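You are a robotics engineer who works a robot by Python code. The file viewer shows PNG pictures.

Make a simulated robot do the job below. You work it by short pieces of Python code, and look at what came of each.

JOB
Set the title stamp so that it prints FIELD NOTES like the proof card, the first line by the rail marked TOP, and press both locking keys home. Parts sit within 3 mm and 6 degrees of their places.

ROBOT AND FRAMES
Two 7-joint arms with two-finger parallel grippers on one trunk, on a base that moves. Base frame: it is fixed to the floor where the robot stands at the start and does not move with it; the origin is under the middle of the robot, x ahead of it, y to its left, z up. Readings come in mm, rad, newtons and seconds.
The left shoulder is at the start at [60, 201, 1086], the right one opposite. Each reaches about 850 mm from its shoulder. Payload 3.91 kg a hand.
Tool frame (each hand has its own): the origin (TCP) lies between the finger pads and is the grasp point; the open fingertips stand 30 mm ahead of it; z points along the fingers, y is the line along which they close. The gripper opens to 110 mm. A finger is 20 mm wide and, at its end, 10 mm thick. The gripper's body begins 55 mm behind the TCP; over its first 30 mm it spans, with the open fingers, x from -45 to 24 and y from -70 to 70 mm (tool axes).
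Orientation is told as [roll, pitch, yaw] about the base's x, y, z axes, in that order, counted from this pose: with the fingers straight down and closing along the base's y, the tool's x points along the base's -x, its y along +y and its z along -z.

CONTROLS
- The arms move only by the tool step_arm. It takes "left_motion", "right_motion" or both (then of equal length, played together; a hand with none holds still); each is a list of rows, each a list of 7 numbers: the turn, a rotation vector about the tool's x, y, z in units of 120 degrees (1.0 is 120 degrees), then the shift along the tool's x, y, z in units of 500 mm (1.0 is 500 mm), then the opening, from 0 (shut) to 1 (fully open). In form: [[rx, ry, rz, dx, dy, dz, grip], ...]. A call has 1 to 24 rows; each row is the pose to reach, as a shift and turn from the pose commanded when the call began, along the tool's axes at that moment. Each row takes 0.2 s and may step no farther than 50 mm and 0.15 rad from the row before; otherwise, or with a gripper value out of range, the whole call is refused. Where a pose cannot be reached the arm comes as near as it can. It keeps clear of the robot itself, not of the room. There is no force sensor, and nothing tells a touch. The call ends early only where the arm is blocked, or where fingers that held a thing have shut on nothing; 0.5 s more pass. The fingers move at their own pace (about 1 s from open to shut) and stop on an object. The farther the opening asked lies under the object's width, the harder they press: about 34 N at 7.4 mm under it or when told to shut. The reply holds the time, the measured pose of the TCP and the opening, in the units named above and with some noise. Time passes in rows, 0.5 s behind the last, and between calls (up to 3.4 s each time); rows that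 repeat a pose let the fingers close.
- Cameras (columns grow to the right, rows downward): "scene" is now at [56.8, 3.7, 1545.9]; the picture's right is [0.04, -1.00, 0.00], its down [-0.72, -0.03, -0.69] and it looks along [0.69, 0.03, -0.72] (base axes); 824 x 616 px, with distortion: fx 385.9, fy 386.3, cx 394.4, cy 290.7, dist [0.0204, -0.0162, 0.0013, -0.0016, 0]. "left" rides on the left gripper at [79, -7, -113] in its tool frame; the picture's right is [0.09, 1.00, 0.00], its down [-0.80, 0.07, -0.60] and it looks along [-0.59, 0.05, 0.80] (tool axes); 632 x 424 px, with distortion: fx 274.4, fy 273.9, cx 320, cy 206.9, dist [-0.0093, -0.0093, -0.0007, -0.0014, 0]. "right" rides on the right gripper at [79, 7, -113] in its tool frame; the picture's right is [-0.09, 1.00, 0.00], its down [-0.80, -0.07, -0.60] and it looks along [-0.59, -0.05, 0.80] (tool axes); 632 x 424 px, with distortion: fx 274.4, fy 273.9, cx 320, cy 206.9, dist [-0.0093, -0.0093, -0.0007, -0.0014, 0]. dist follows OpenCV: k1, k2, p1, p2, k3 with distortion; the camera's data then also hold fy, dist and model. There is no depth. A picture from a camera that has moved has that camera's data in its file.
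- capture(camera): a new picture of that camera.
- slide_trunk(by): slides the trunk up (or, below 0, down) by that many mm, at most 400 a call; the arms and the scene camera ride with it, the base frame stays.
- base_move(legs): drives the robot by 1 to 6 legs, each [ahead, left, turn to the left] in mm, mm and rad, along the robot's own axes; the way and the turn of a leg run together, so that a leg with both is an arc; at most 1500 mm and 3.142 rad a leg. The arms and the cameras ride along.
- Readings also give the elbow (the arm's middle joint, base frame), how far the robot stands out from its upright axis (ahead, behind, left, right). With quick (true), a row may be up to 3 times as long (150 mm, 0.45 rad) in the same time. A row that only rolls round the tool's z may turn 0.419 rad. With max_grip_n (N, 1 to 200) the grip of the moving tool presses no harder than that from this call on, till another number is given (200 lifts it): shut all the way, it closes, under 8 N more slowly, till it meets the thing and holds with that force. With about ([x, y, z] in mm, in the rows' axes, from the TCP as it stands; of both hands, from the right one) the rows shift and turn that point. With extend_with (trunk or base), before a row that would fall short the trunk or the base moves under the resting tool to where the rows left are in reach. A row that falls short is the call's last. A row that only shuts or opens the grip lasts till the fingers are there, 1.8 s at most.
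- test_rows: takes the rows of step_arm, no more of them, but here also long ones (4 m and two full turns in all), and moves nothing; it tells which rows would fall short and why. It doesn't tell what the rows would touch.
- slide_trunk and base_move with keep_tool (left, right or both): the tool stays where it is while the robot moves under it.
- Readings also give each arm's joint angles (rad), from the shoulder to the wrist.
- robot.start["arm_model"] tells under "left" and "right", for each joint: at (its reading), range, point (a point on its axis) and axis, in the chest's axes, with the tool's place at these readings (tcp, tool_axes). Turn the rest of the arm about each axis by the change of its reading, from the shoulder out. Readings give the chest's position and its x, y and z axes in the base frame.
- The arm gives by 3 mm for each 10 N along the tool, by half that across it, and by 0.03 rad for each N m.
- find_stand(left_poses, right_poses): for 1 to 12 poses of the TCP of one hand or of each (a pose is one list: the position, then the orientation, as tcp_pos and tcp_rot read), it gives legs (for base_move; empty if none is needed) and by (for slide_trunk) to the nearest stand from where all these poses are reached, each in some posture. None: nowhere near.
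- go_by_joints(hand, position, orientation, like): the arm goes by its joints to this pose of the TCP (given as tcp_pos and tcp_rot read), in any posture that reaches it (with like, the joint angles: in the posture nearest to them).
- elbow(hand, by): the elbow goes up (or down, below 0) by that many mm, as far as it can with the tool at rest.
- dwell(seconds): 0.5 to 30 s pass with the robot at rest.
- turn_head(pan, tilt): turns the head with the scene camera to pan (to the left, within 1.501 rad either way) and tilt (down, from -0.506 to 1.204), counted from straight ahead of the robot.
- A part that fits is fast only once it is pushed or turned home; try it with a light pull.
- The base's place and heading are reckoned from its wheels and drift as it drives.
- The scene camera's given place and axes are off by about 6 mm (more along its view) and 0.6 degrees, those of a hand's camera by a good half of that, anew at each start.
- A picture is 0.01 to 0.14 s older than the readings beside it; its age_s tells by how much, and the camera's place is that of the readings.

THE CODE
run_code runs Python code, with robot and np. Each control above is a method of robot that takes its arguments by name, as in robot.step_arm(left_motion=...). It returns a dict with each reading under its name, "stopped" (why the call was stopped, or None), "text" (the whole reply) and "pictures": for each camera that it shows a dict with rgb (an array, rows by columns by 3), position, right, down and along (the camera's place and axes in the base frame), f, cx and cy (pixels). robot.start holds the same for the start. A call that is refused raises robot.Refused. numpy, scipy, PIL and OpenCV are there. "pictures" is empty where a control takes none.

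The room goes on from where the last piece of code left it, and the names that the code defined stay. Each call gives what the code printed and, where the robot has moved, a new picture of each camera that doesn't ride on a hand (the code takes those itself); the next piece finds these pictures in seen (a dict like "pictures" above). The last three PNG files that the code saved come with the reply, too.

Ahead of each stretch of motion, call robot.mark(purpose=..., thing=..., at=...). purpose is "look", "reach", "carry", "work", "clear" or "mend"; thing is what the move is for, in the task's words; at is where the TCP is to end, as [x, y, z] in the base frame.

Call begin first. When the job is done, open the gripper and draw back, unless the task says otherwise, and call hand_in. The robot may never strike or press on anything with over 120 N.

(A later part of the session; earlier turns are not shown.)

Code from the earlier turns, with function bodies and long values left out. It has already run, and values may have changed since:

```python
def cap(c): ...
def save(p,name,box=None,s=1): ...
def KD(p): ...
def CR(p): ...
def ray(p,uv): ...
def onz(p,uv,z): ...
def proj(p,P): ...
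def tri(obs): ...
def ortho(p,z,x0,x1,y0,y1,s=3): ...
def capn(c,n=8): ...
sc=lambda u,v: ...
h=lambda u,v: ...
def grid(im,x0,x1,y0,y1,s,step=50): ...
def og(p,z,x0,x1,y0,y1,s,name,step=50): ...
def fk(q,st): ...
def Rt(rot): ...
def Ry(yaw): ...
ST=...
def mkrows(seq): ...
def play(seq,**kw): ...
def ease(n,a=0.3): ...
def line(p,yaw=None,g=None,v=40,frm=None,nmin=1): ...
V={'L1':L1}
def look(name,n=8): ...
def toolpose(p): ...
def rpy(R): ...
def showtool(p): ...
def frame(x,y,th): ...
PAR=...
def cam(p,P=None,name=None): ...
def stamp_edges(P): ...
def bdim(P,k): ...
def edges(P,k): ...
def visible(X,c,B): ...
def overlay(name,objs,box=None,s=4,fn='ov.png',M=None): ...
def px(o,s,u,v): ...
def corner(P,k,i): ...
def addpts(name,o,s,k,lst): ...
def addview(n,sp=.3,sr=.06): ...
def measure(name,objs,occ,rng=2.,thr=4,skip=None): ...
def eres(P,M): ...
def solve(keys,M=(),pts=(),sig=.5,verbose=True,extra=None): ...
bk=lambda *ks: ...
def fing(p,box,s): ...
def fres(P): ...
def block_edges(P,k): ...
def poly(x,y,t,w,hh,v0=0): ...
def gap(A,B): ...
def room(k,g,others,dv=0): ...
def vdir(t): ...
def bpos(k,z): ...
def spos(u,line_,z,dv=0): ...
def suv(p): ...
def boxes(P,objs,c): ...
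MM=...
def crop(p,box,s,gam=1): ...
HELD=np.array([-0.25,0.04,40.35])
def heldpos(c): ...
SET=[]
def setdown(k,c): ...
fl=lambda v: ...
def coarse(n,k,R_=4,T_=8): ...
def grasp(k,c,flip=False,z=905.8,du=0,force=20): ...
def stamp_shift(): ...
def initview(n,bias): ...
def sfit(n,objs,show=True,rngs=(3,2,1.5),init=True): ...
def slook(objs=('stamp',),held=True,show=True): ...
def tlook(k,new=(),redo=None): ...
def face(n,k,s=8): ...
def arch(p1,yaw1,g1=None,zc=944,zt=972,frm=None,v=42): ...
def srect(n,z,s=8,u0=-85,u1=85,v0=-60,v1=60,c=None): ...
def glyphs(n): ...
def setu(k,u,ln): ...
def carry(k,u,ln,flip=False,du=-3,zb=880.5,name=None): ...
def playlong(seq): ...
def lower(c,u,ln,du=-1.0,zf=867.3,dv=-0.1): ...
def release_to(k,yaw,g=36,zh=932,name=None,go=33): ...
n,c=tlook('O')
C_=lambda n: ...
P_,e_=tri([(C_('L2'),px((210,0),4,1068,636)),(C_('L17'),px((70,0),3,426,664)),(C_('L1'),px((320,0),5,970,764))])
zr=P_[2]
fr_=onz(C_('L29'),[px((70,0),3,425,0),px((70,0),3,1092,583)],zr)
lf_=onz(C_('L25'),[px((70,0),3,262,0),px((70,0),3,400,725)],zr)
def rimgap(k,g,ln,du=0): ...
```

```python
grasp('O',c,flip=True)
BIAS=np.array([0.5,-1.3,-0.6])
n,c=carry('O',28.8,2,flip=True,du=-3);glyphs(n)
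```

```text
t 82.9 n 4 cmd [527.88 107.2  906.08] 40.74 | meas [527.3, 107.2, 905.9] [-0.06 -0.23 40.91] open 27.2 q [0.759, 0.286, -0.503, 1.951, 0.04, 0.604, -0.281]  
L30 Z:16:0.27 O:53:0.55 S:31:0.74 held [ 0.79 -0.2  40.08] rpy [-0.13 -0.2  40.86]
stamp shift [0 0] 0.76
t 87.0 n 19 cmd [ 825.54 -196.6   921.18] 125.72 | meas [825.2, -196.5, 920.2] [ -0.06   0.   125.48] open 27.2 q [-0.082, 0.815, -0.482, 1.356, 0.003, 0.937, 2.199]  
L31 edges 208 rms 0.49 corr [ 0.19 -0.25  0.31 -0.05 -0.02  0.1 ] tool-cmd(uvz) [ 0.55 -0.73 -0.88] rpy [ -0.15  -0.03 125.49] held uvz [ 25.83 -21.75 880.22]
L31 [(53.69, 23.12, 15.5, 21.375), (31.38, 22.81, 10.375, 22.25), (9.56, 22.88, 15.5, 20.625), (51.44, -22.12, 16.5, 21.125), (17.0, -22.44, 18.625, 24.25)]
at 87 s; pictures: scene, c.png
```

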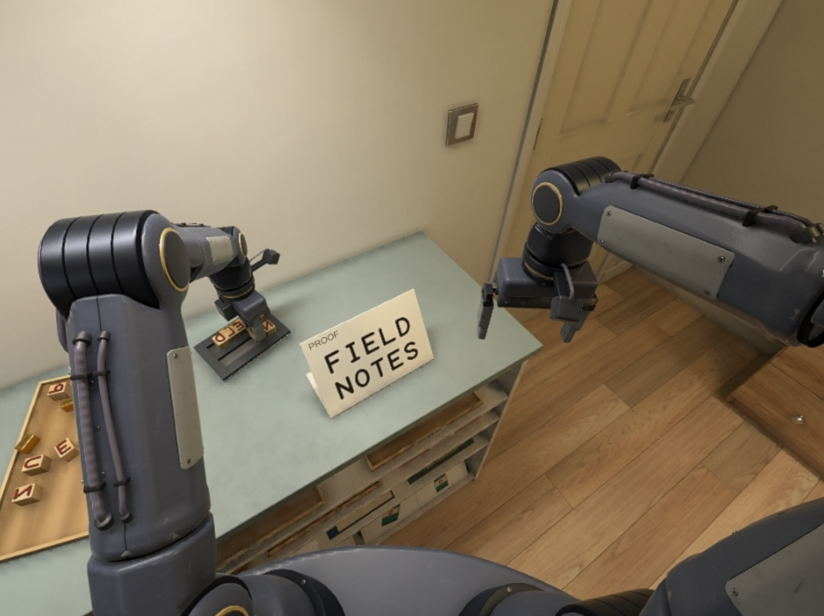

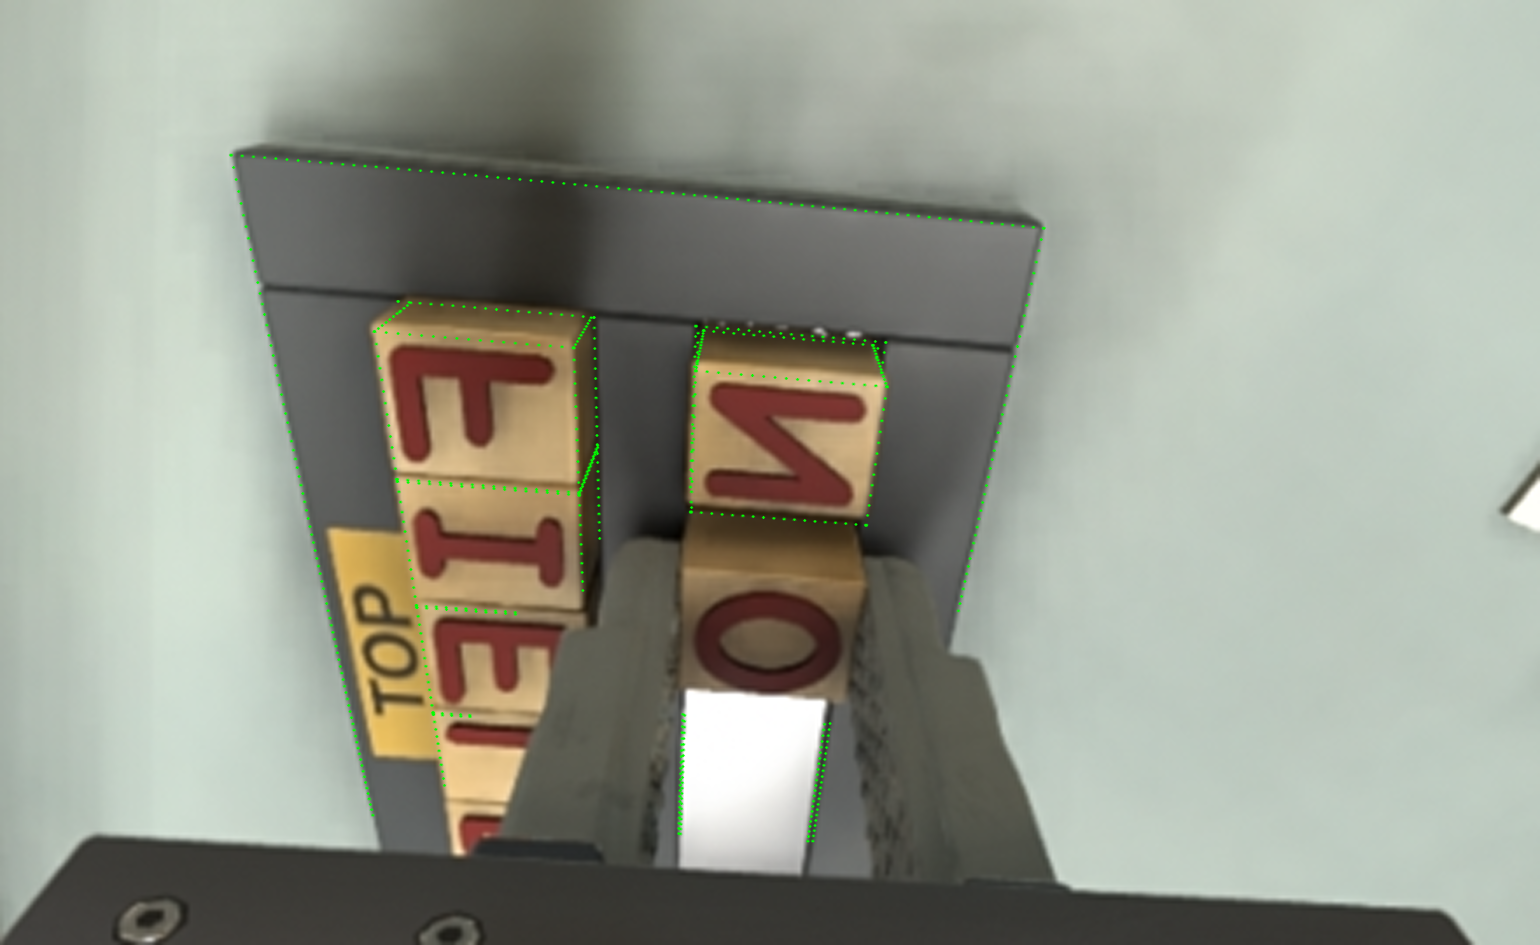

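```python
play(lower(c,31.2,2,du=-3.2,dv=0))
n,c=slook(['stamp']+SET);glyphs(n)
```

```text
t 88.3 n 5 cmd [ 828.13 -201.35  908.25] 125.72 | meas [826.8, -202.1, 908.5] [ -0.17   0.   125.48] open 27.2 q [-0.08, 0.846, -0.476, 1.347, 0.01, 0.918, 2.206]  
L32 edges 207 rms 0.63 corr [ 0.57 -0.96 -1.36 -0.03  0.06 -0.01] tool-cmd(uvz) [ 1.22 -1.06 -0.29] rpy [ -0.17   0.02 125.57] held uvz [ 31.9  -22.73 867.89]
L32 [(53.5, 23.44, 15.625, 21.25), (31.12, 22.88, 10.125, 22.125), (9.38, 23.0, 15.375, 20.625), (52.88, -22.06, 16.625, 21.25), (30.56, -22.88, 17.0, 22.125)]
at 88 s; pictures: scene, c.png
```

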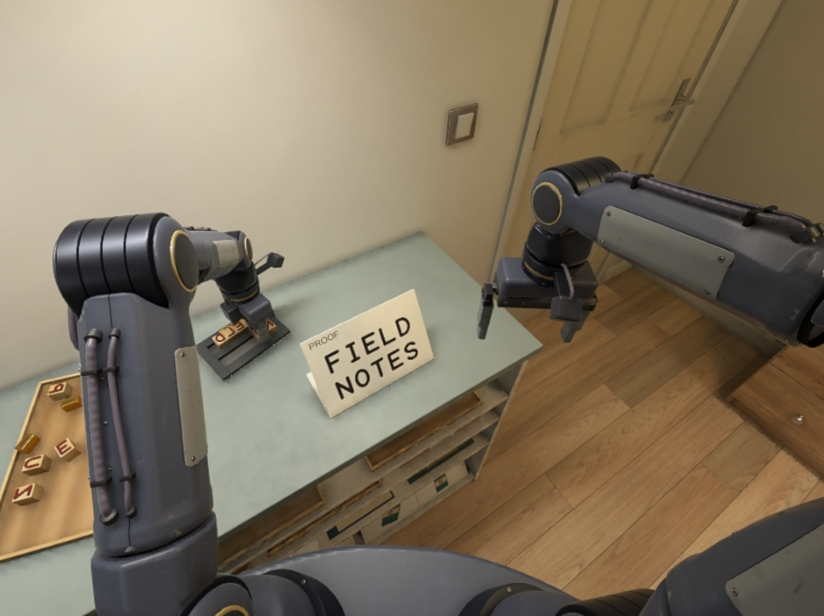

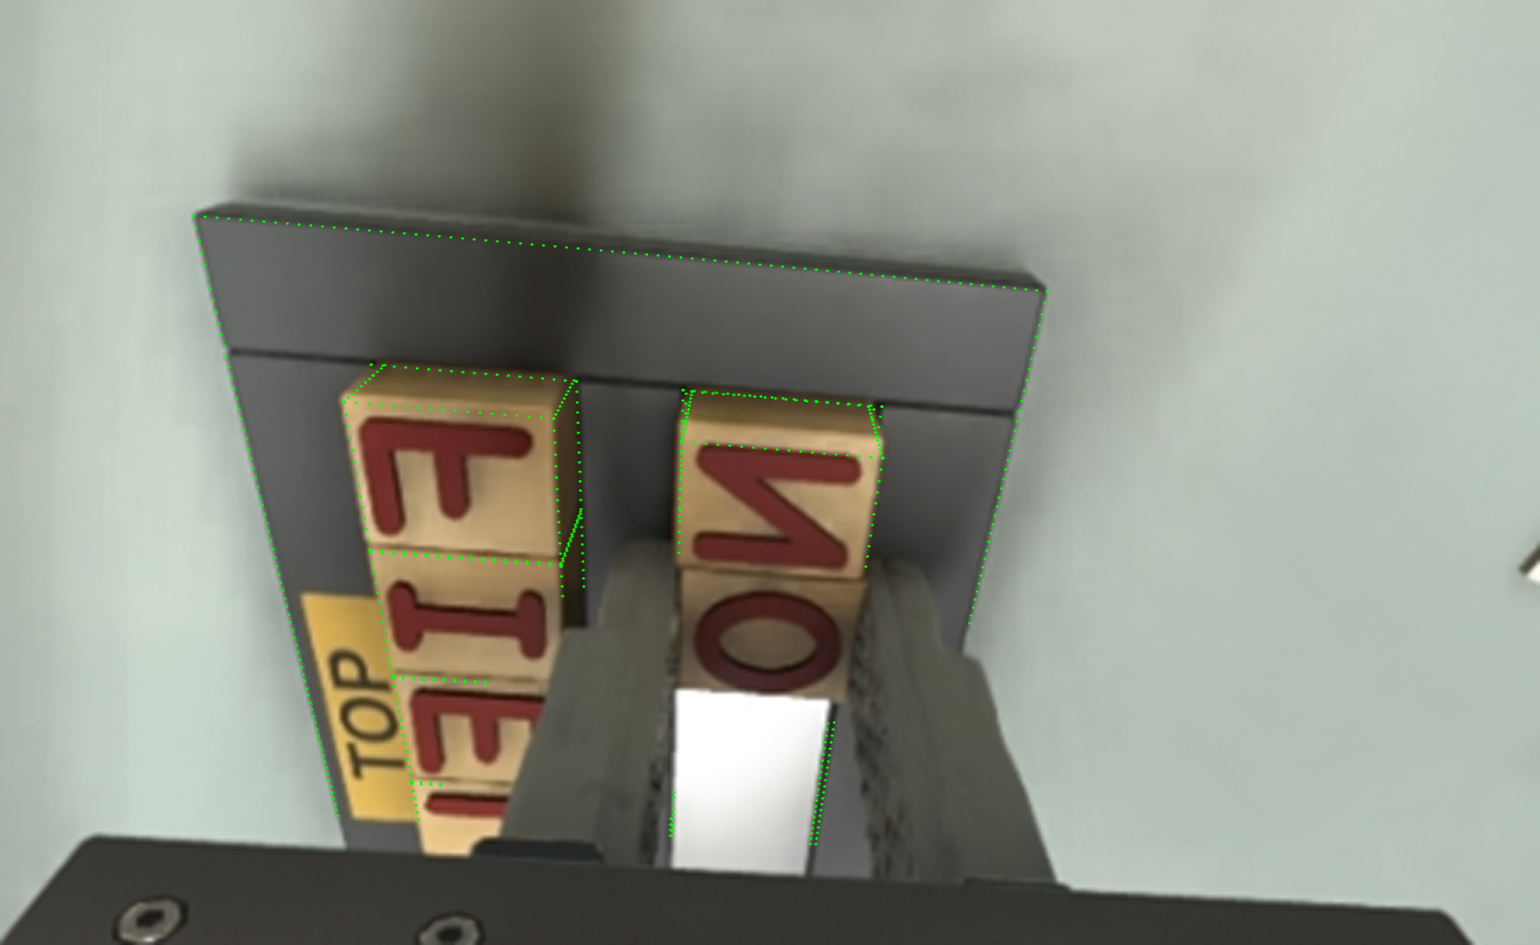

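```python
setdown('O',c)
def setuv(k,u,v):
    o,R=frame(PAR['sx'],PAR['sy'],PAR['sth']);q=o+R@[u,v,0];PAR[k+'sx'],PAR[k+'sy']=q[:2]
for k,u,v in zip(['F','I','E2','L','D','N','O'],[52.9,30.9,8.9,-13.1,-35.1,52.6,30.6],[22.5,22.44,22.0,22.1,22.0,-22.1,-22.7]): setuv(k,u,v)
REF=['Fs','Is','E2s','Ls','Ds']
def sfit(n,objs,show=True,rngs=(3,2,1.2),init=True):
    p=V[n];ks=addview(n,.9,.1);o,R=frame(PAR['sx'],PAR['sy'],PAR['sth'])
    if init: initview(n,R@BIAS)
    for rng in rngs:
        M=measure(n,['stamp']+REF,list(objs),rng,skip=lambda k,e:k!='stamp' and e>3);solve(ks,M,verbose=False)
    MM[n]=M;c=cam(p,PAR,n);e=np.concatenate(eres(PAR,M))
    print(n,'edges',len(e),'rms %.2f'%np.sqrt(np.mean(e**2)),'corr',np.array([PAR[k] for k in ks]),'tool-cmd(uvz)',suv(c['tp'])-suv(p['cmd'][0]),'rpy',rpy(c['tR']),'held uvz',suv(heldpos(c)))
    if show: overlay(n,list(objs),(100,0,540,270),3.5,'c.png')
    return n,c
sfit('L32',['stamp']+SET,False);glyphs('L32')
release_to('T',PAR['Tt']+90,37)
n,c=tlook('T');save(face(n,'T'),'a.png')
```

```text
L32 edges 286 rms 0.39 corr [-0.22 -0.12 -1.46  0.07 -0.03 -0.04] tool-cmd(uvz) [ 0.07 -1.21 -0.39] rpy [ -0.3   -0.   125.54] held uvz [ 30.73 -22.79 867.79]
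L32 [(52.31, 23.31, 15.5, 21.25), (30.06, 22.75, 10.0, 22.125), (8.25, 22.94, 15.375, 20.75), (51.75, -22.12, 16.625, 21.125), (29.5, -22.88, 17.125, 22.125)]
t 89.8 n 3 cmd [ 828.13 -201.35  944.  ] 125.72 | meas [827.4, -203.2, 943.9] [ -0.06  -0.06 125.54] open 33.0 q [-0.113, 0.791, -0.492, 1.332, 0.0, 0.997, 2.213]  
t 92.5 n 12 cmd [677.73  66.1  932.  ] 64.58 | meas [676.6, 65.6, 932.4] [ 0.   -0.06 64.46] open 36.9 q [0.548, 0.431, -0.361, 1.641, -0.105, 0.827, 0.583]  
L33 T:63:0.40 E1:18:0.42 H:20:0.56 C:64:0.30 Z:62:0.22 corr [ 1.12  0.5   0.79 -0.02  0.09 -0.16] tool-cmd [ 0.21 -0.06  0.14] rpy [ 0.06  0.09 64.35]
{'T': array([677.53,  66.1 , -25.58])} room [(58.7, 'E1'), (15.4, 'E1')]
at 93 s; pictures: scene, c.png, a.png
```

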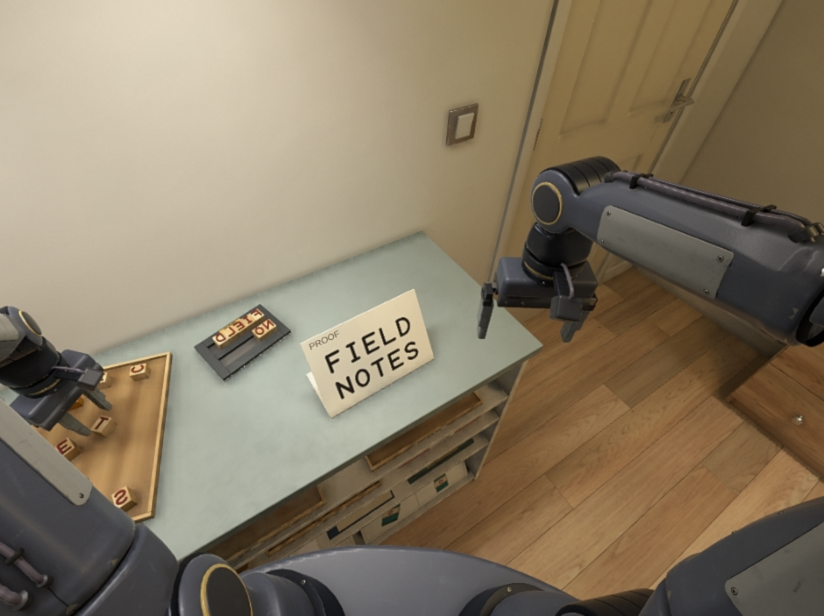

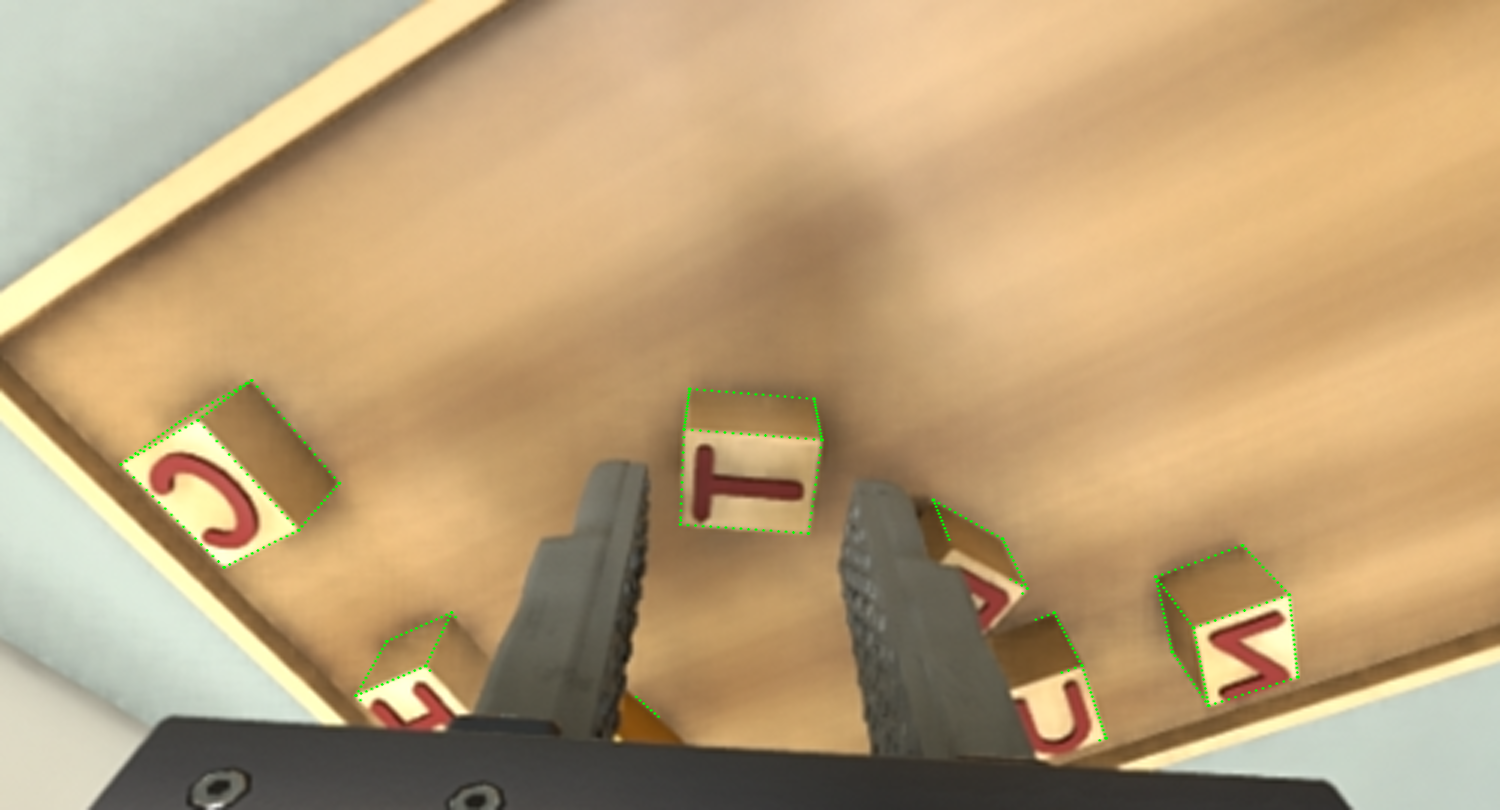

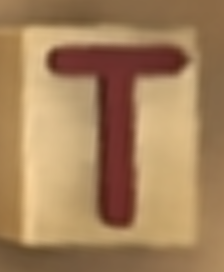

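```python
grasp('T',c,flip=True)
BIAS=np.array([0.1,-1.1,-0.8])
n,c=carry('T',8.3,2,flip=True,du=-3);glyphs(n)
```

```text
t 94.4 n 4 cmd [677.38  66.14 905.73] 64.42 | meas [675.0, 66.6, 906.7] [ 0.11  0.06 64.57] open 27.3 q [0.572, 0.485, -0.356, 1.651, -0.087, 0.764, 0.571]  
L34 T:37:0.41 E1:23:0.52 C:75:0.33 Z:64:0.22 held [-0.29 -0.34 40.97] rpy [ 0.23  0.13 64.44]
stamp shift [0 0] 0.72
t 97.5 n 14 cmd [ 814.28 -181.28  922.27] 125.72 | meas [811.9, -182.6, 921.1] [  0.06  -0.17 125.48] open 27.3 q [-0.068, 0.778, -0.483, 1.412, -0.009, 0.915, 2.178]  
L35 edges 452 rms 0.46 corr [-0.36 -1.15  0.39  0.07 -0.04  0.12] tool-cmd(uvz) [-0.24 -2.08 -1.23] rpy [ -0.15  -0.29 125.61] held uvz [  4.76 -23.29 880.07]
L35 [(52.62, 23.25, 15.625, 21.375), (30.44, 22.94, 10.0, 22.0), (8.38, 22.19, 15.875, 22.25), (-9.94, 22.56, 8.25, 20.75), (-36.38, 26.19, 16.125, 14.5), (52.56, -22.12, 16.25, 21.625), (30.25, -22.75, 17.125, 21.375), (-2.94, -23.94, 15.25, 24.25)]
at 98 s; pictures: scene, c.png
```

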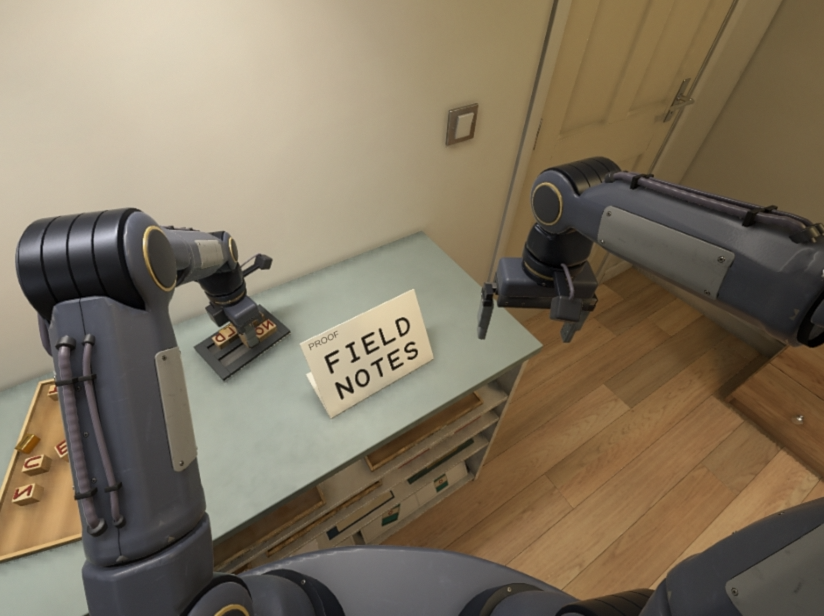

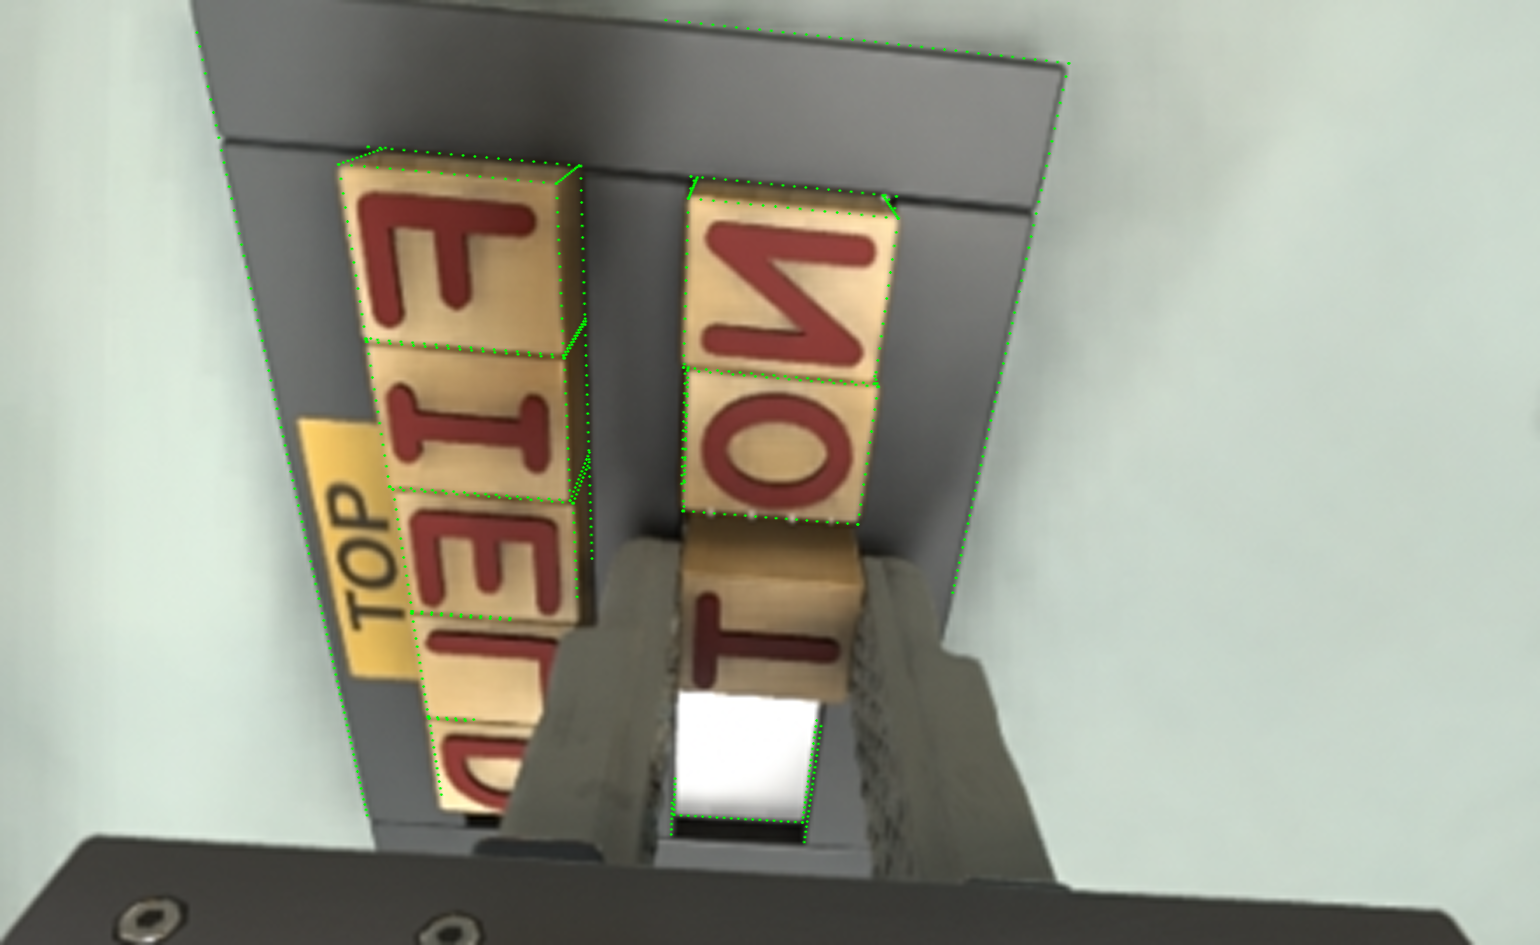

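```python
play(lower(c,8.6,2,du=-1.7,dv=0))
n,c=slook(['stamp']+SET);glyphs(n)
```

```text
t 98.6 n 4 cmd [ 817.23 -183.88  909.5 ] 125.72 | meas [816.2, -185.0, 909.3] [  0.17  -0.29 125.48] open 27.3 q [-0.056, 0.81, -0.478, 1.396, 0.0, 0.901, 2.176]  
L36 edges 467 rms 0.49 corr [-0.68 -0.1   0.33 -0.06 -0.21 -0.07] tool-cmd(uvz) [-0.21 -1.55 -1.05] rpy [  0.08  -0.05 125.41] held uvz [  8.8  -22.05 867.48]
L36 [(52.88, 23.5, 15.625, 21.125), (30.56, 22.88, 10.25, 21.875), (8.5, 22.06, 16.125, 22.25), (-7.31, 23.44, 3.5, 19.25), (-34.31, 27.44, 13.0, 12.0), (52.38, -22.25, 16.625, 21.875), (30.5, -22.69, 16.375, 21.5), (8.38, -21.88, 14.625, 21.875)]
at 99 s; pictures: scene, c.png
```

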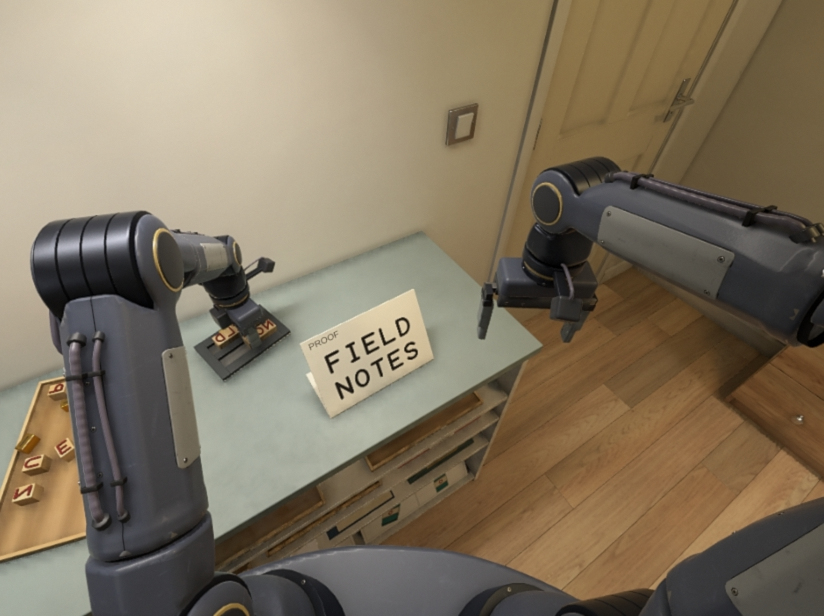

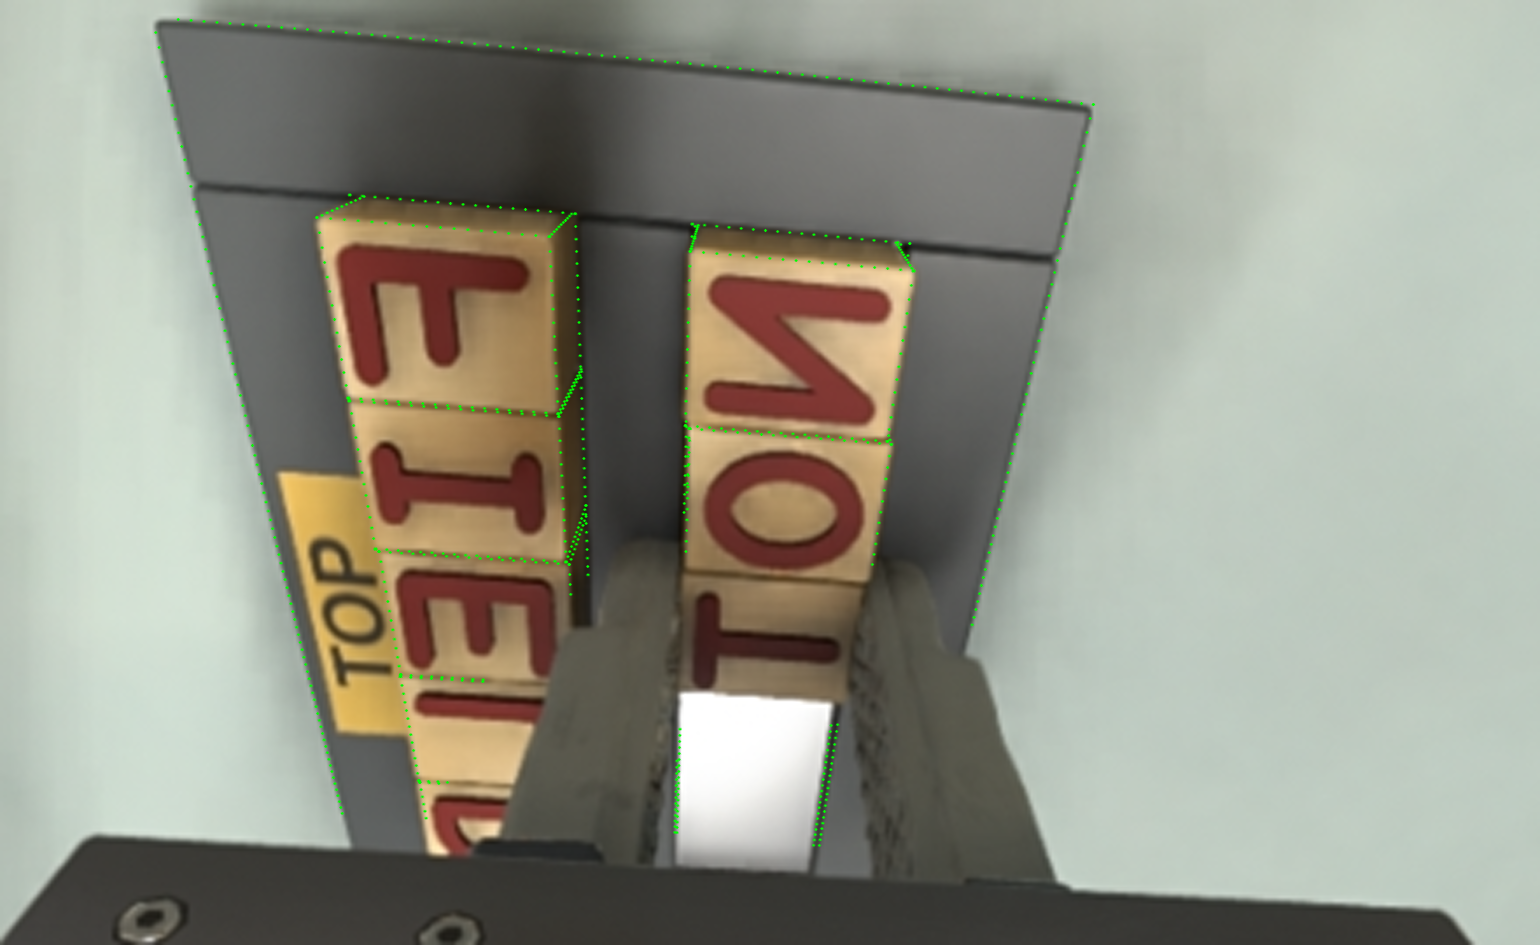

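```python
setdown('T',c);setuv('T',8.5,-22.0)
release_to('E1',PAR['E1t']-90+360,37)
n,c=tlook('E1')
```

```text
t 100.1 n 3 cmd [ 817.23 -183.88  944.  ] 125.72 | meas [815.7, -184.4, 944.8] [  0.    -0.06 125.54] open 33.2 q [-0.089, 0.75, -0.494, 1.386, -0.009, 0.969, 2.182]  
t 103.1 n 13 cmd [645.3  113.62 932.  ] 128.98 | meas [643.7, 114.1, 931.5] [  0.11   0.23 129.14] open 36.7 q [0.545, 0.447, -0.562, 1.618, 0.077, 0.836, 1.44]  
L37 E1:63:0.52 P:106:0.37 K1:85:0.51 K2:38:0.33 Z:24:0.49 S:63:0.27 corr [ 0.67 -0.96 -0.49 -0.01 -0.14 -0.13] tool-cmd [-0.5   0.37 -0.99] rpy [  0.03   0.18 128.95]
{'E1': array([ 645.32,  113.36, -140.73])} room [(31.8, 'U'), (15.9, 'U')]
at 103 s; pictures: scene, c.png
```

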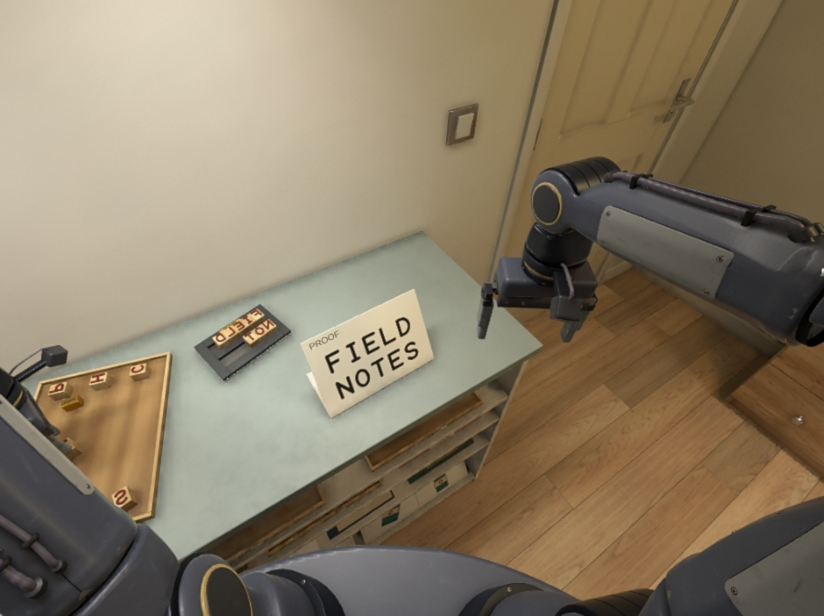

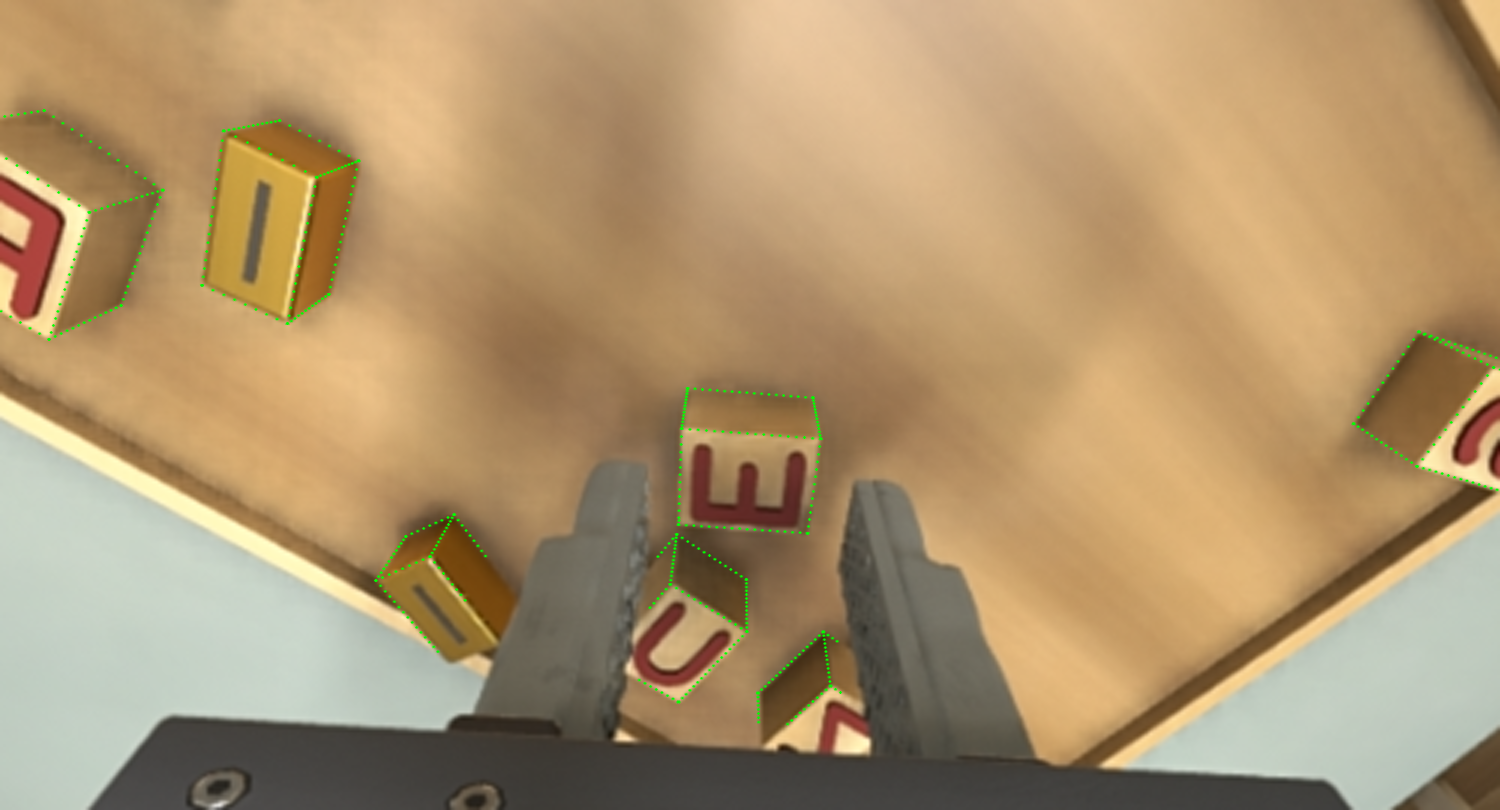

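```python
def mkrows(seq):
    return [[0.,0.,float(-(yaw-ST['yaw'])/120)]+fl(ST['R'].T@(np.array(p)-ST['p'])/500)+[float(np.clip(g/110,0,1))] for p,yaw,g in seq]
grasp('E1',c)
BIAS=np.array([0.2,-1.6,-1.0])
assert stamp_shift()<4
yaw=PAR['sth']-90;o,R=frame(PAR['sx'],PAR['sy'],PAR['sth']);t=spos(-13.6-3.3,2,880.8)-Ry(yaw)@HELD-R@BIAS
robot.mark(purpose='carry',thing='letter block E',at=fl(spos(-13.6,2,867.7)-Ry(yaw)@HELD))
p0,y0=ST['p'].copy(),ST['yaw']
def longarch(n,ay):
    seq=[]
    for i,(s,sy) in enumerate(zip(ease(n,.25),ease(n,ay))):
        seq.append((np.r_[p0[:2]+(t-p0)[:2]*s,944+28*min(1,2.2*np.sin(np.pi*(i+1)/n))],y0+(yaw-y0)*sy,0))
    return seq
up=[(np.r_[p0[:2],p0[2]+(944-p0[2])*f],y0,0) for f in (.35,1)]
dn=lambda fr:[(np.r_[t[:2],944+(t[2]-944)*f],yaw,0) for f in fr]
try: play(up+longarch(19,.22)+dn((.45,.82,1)))
except robot.Refused as e:
    print('refused',e);play(up);play(longarch(22,.02)+dn((.62,1)))
n,c=slook(['stamp']+SET);glyphs(n)
```

```text
t 105.0 n 4 cmd [645.67 113.1  906.29] 129.27 | meas [644.2, 112.0, 904.8] [  0.17   0.   129.03] open 27.2 q [0.571, 0.501, -0.546, 1.634, 0.105, 0.77, 1.422]  
L38 E1:37:0.51 P:104:0.41 K1:100:0.51 K2:49:0.31 S:72:0.27 held [ 0.04  0.31 39.18] rpy [ -0.09  -0.05 128.96]
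stamp shift [0 0] 0.69
refused row 6 steps farther than a row can; nothing moved
t 105.9 n 2 cmd [645.67 113.1  944.  ] 129.27 | meas [645.0, 112.7, 945.3] [  0.17   0.   129.03] open 27.2 q [0.517, 0.422, -0.579, 1.613, 0.061, 0.866, 1.459]  
t 110.9 n 24 cmd [ 801.45 -162.72  920.98] -54.28 | meas [799.7, -163.5, 921.3] [ -0.29   0.06 -54.55] open 27.2 q [0.344, 0.695, 0.117, 1.459, -0.508, 0.963, -0.665]  
L39 edges 315 rms 0.40 corr [-0.68  0.11 -0.42  0.09 -0.03 -0.07] tool-cmd(uvz) [ 0.35 -0.52 -0.9 ] rpy [ -0.19   0.11 -54.5 ] held uvz [-16.83 -21.47 880.9 ]
L39 [(-34.62, 22.94, 15.875, 21.75), (31.75, -22.62, 15.875, 20.125), (10.88, -21.75, 11.125, 20.625), (-7.38, -20.56, 17.375, 24.5)]
at 111 s; pictures: scene, c.png
```

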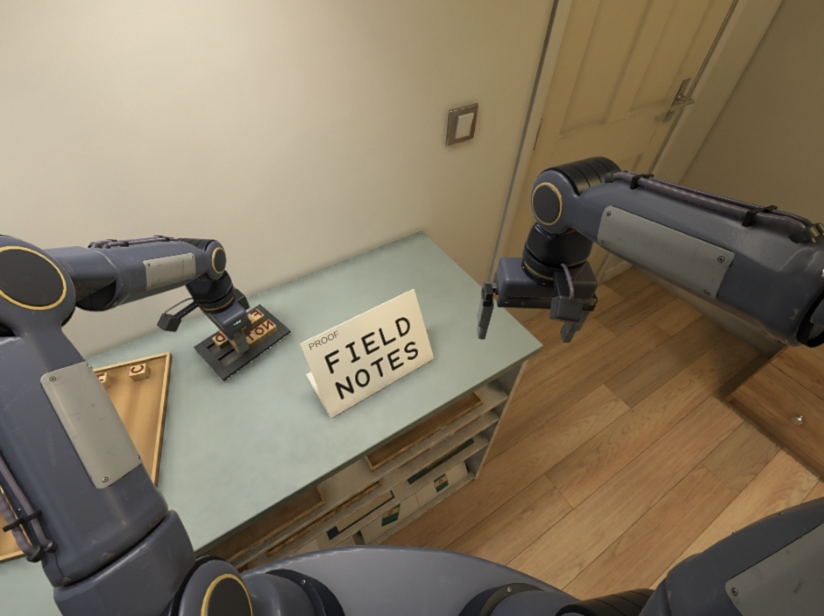

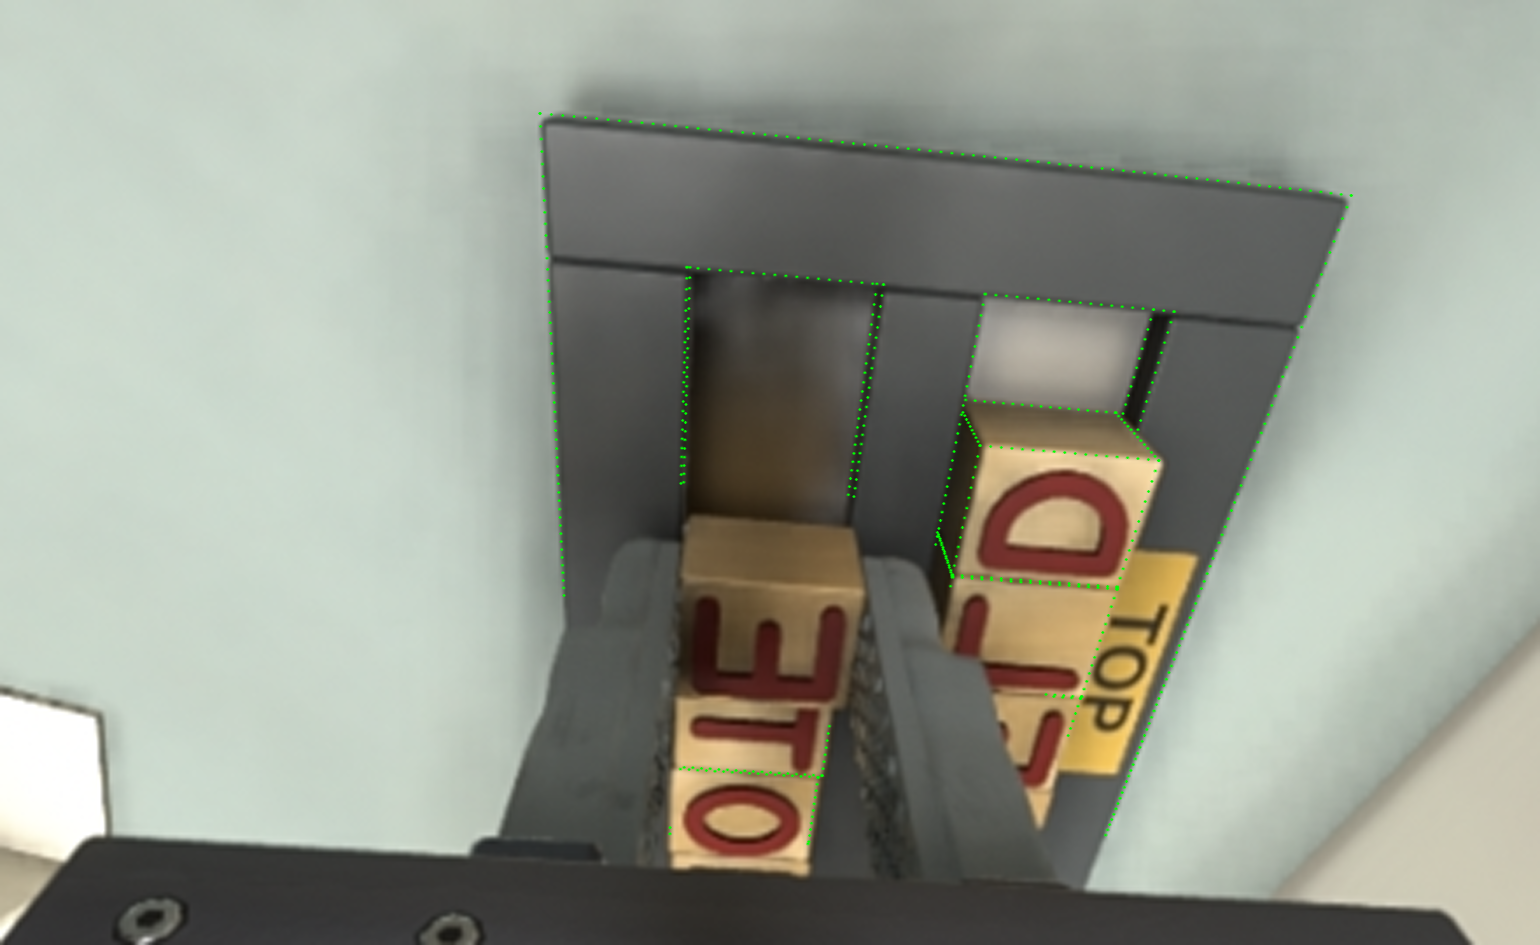

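```python
play(lower(c,-13.6,2,du=-1.6,dv=0))
n,c=slook(['stamp']+SET);glyphs(n)
```

```text
t 112.0 n 4 cmd [ 802.57 -165.9   907.37] -54.28 | meas [801.3, -165.7, 907.8] [ -0.11   0.17 -54.43] open 27.2 q [0.342, 0.719, 0.108, 1.464, -0.517, 0.932, -0.651]  
L40 edges 350 rms 0.44 corr [ 0.12 -0.76  0.37  0.08 -0.1   0.03] tool-cmd(uvz) [-0.41 -0.81 -0.78] rpy [  0.     0.12 -54.42] held uvz [-14.37 -22.57 867.42]
L40 [(-12.12, 22.38, 15.875, 21.625), (-34.75, 22.88, 15.875, 21.875), (29.0, -22.5, 10.875, 21.375), (9.0, -21.81, 14.125, 21.0), (-12.88, -22.38, 16.375, 22.375)]
at 112 s; pictures: scene, c.png
```

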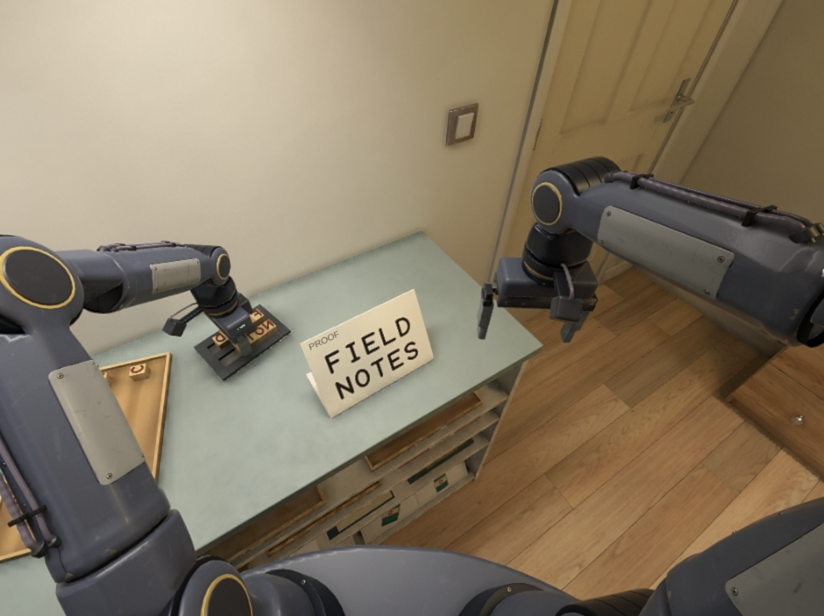

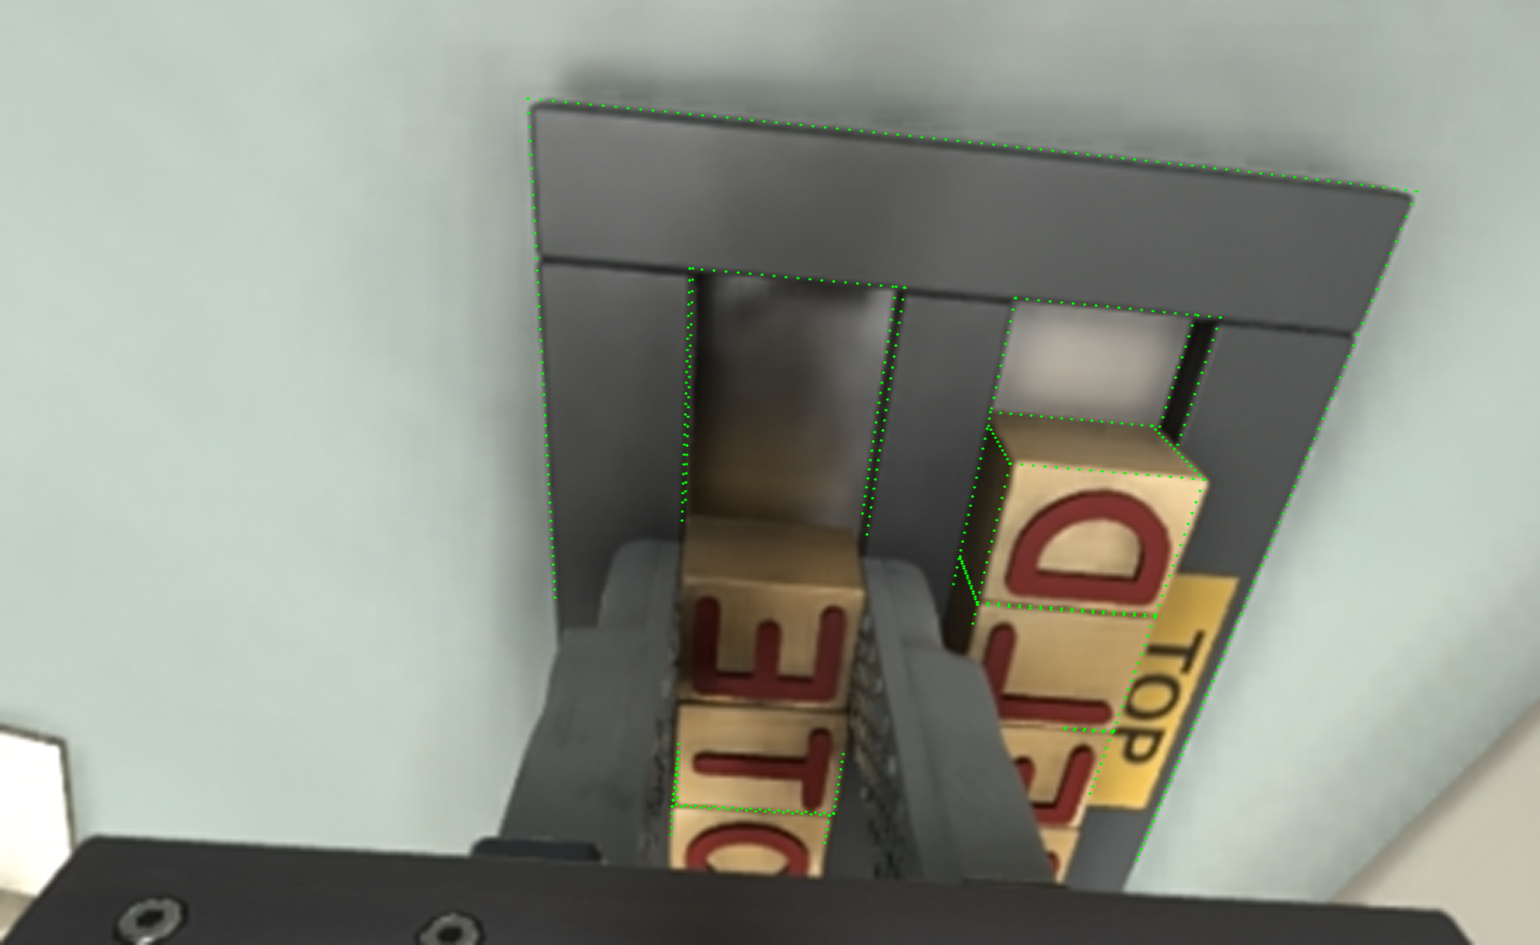

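```python
setdown('E1',c);setuv('E1',-14.0,-22.5)
tr=robot.test_rows(left_motion=mkrows(arch(bpos('S',905),PAR['St']-90)))['text'];print(tr);assert 'every row' in tr
release_to('S',PAR['St']-90,37)
n,c=tlook('S')
```

```text
every row is in reach
t 113.4 n 3 cmd [ 802.57 -165.9   944.  ] -54.28 | meas [800.1, -166.7, 944.9] [ -0.23   0.29 -54.43] open 33.2 q [0.326, 0.658, 0.122, 1.445, -0.494, 1.019, -0.667]  
t 116.2 n 12 cmd [541.    -1.51 932.  ] -60.94 | meas [538.4, -0.7, 931.7] [ -0.17  -0.23 -61.08] open 36.9 q [0.817, 0.094, -0.091, 2.196, -0.358, 0.606, -1.445]  
L41 H:19:0.45 S:70:0.36 corr [ 0.56  0.02  1.29  0.02 -0.04 -0.01] tool-cmd [-1.24  0.99  0.55] rpy [ -0.15  -0.28 -61.12]
{'S': array([539.9 ,  -3.08,  28.52])} room [(114.5, 'U'), (135.0, 'Z')]
at 116 s; pictures: scene, c.png
```

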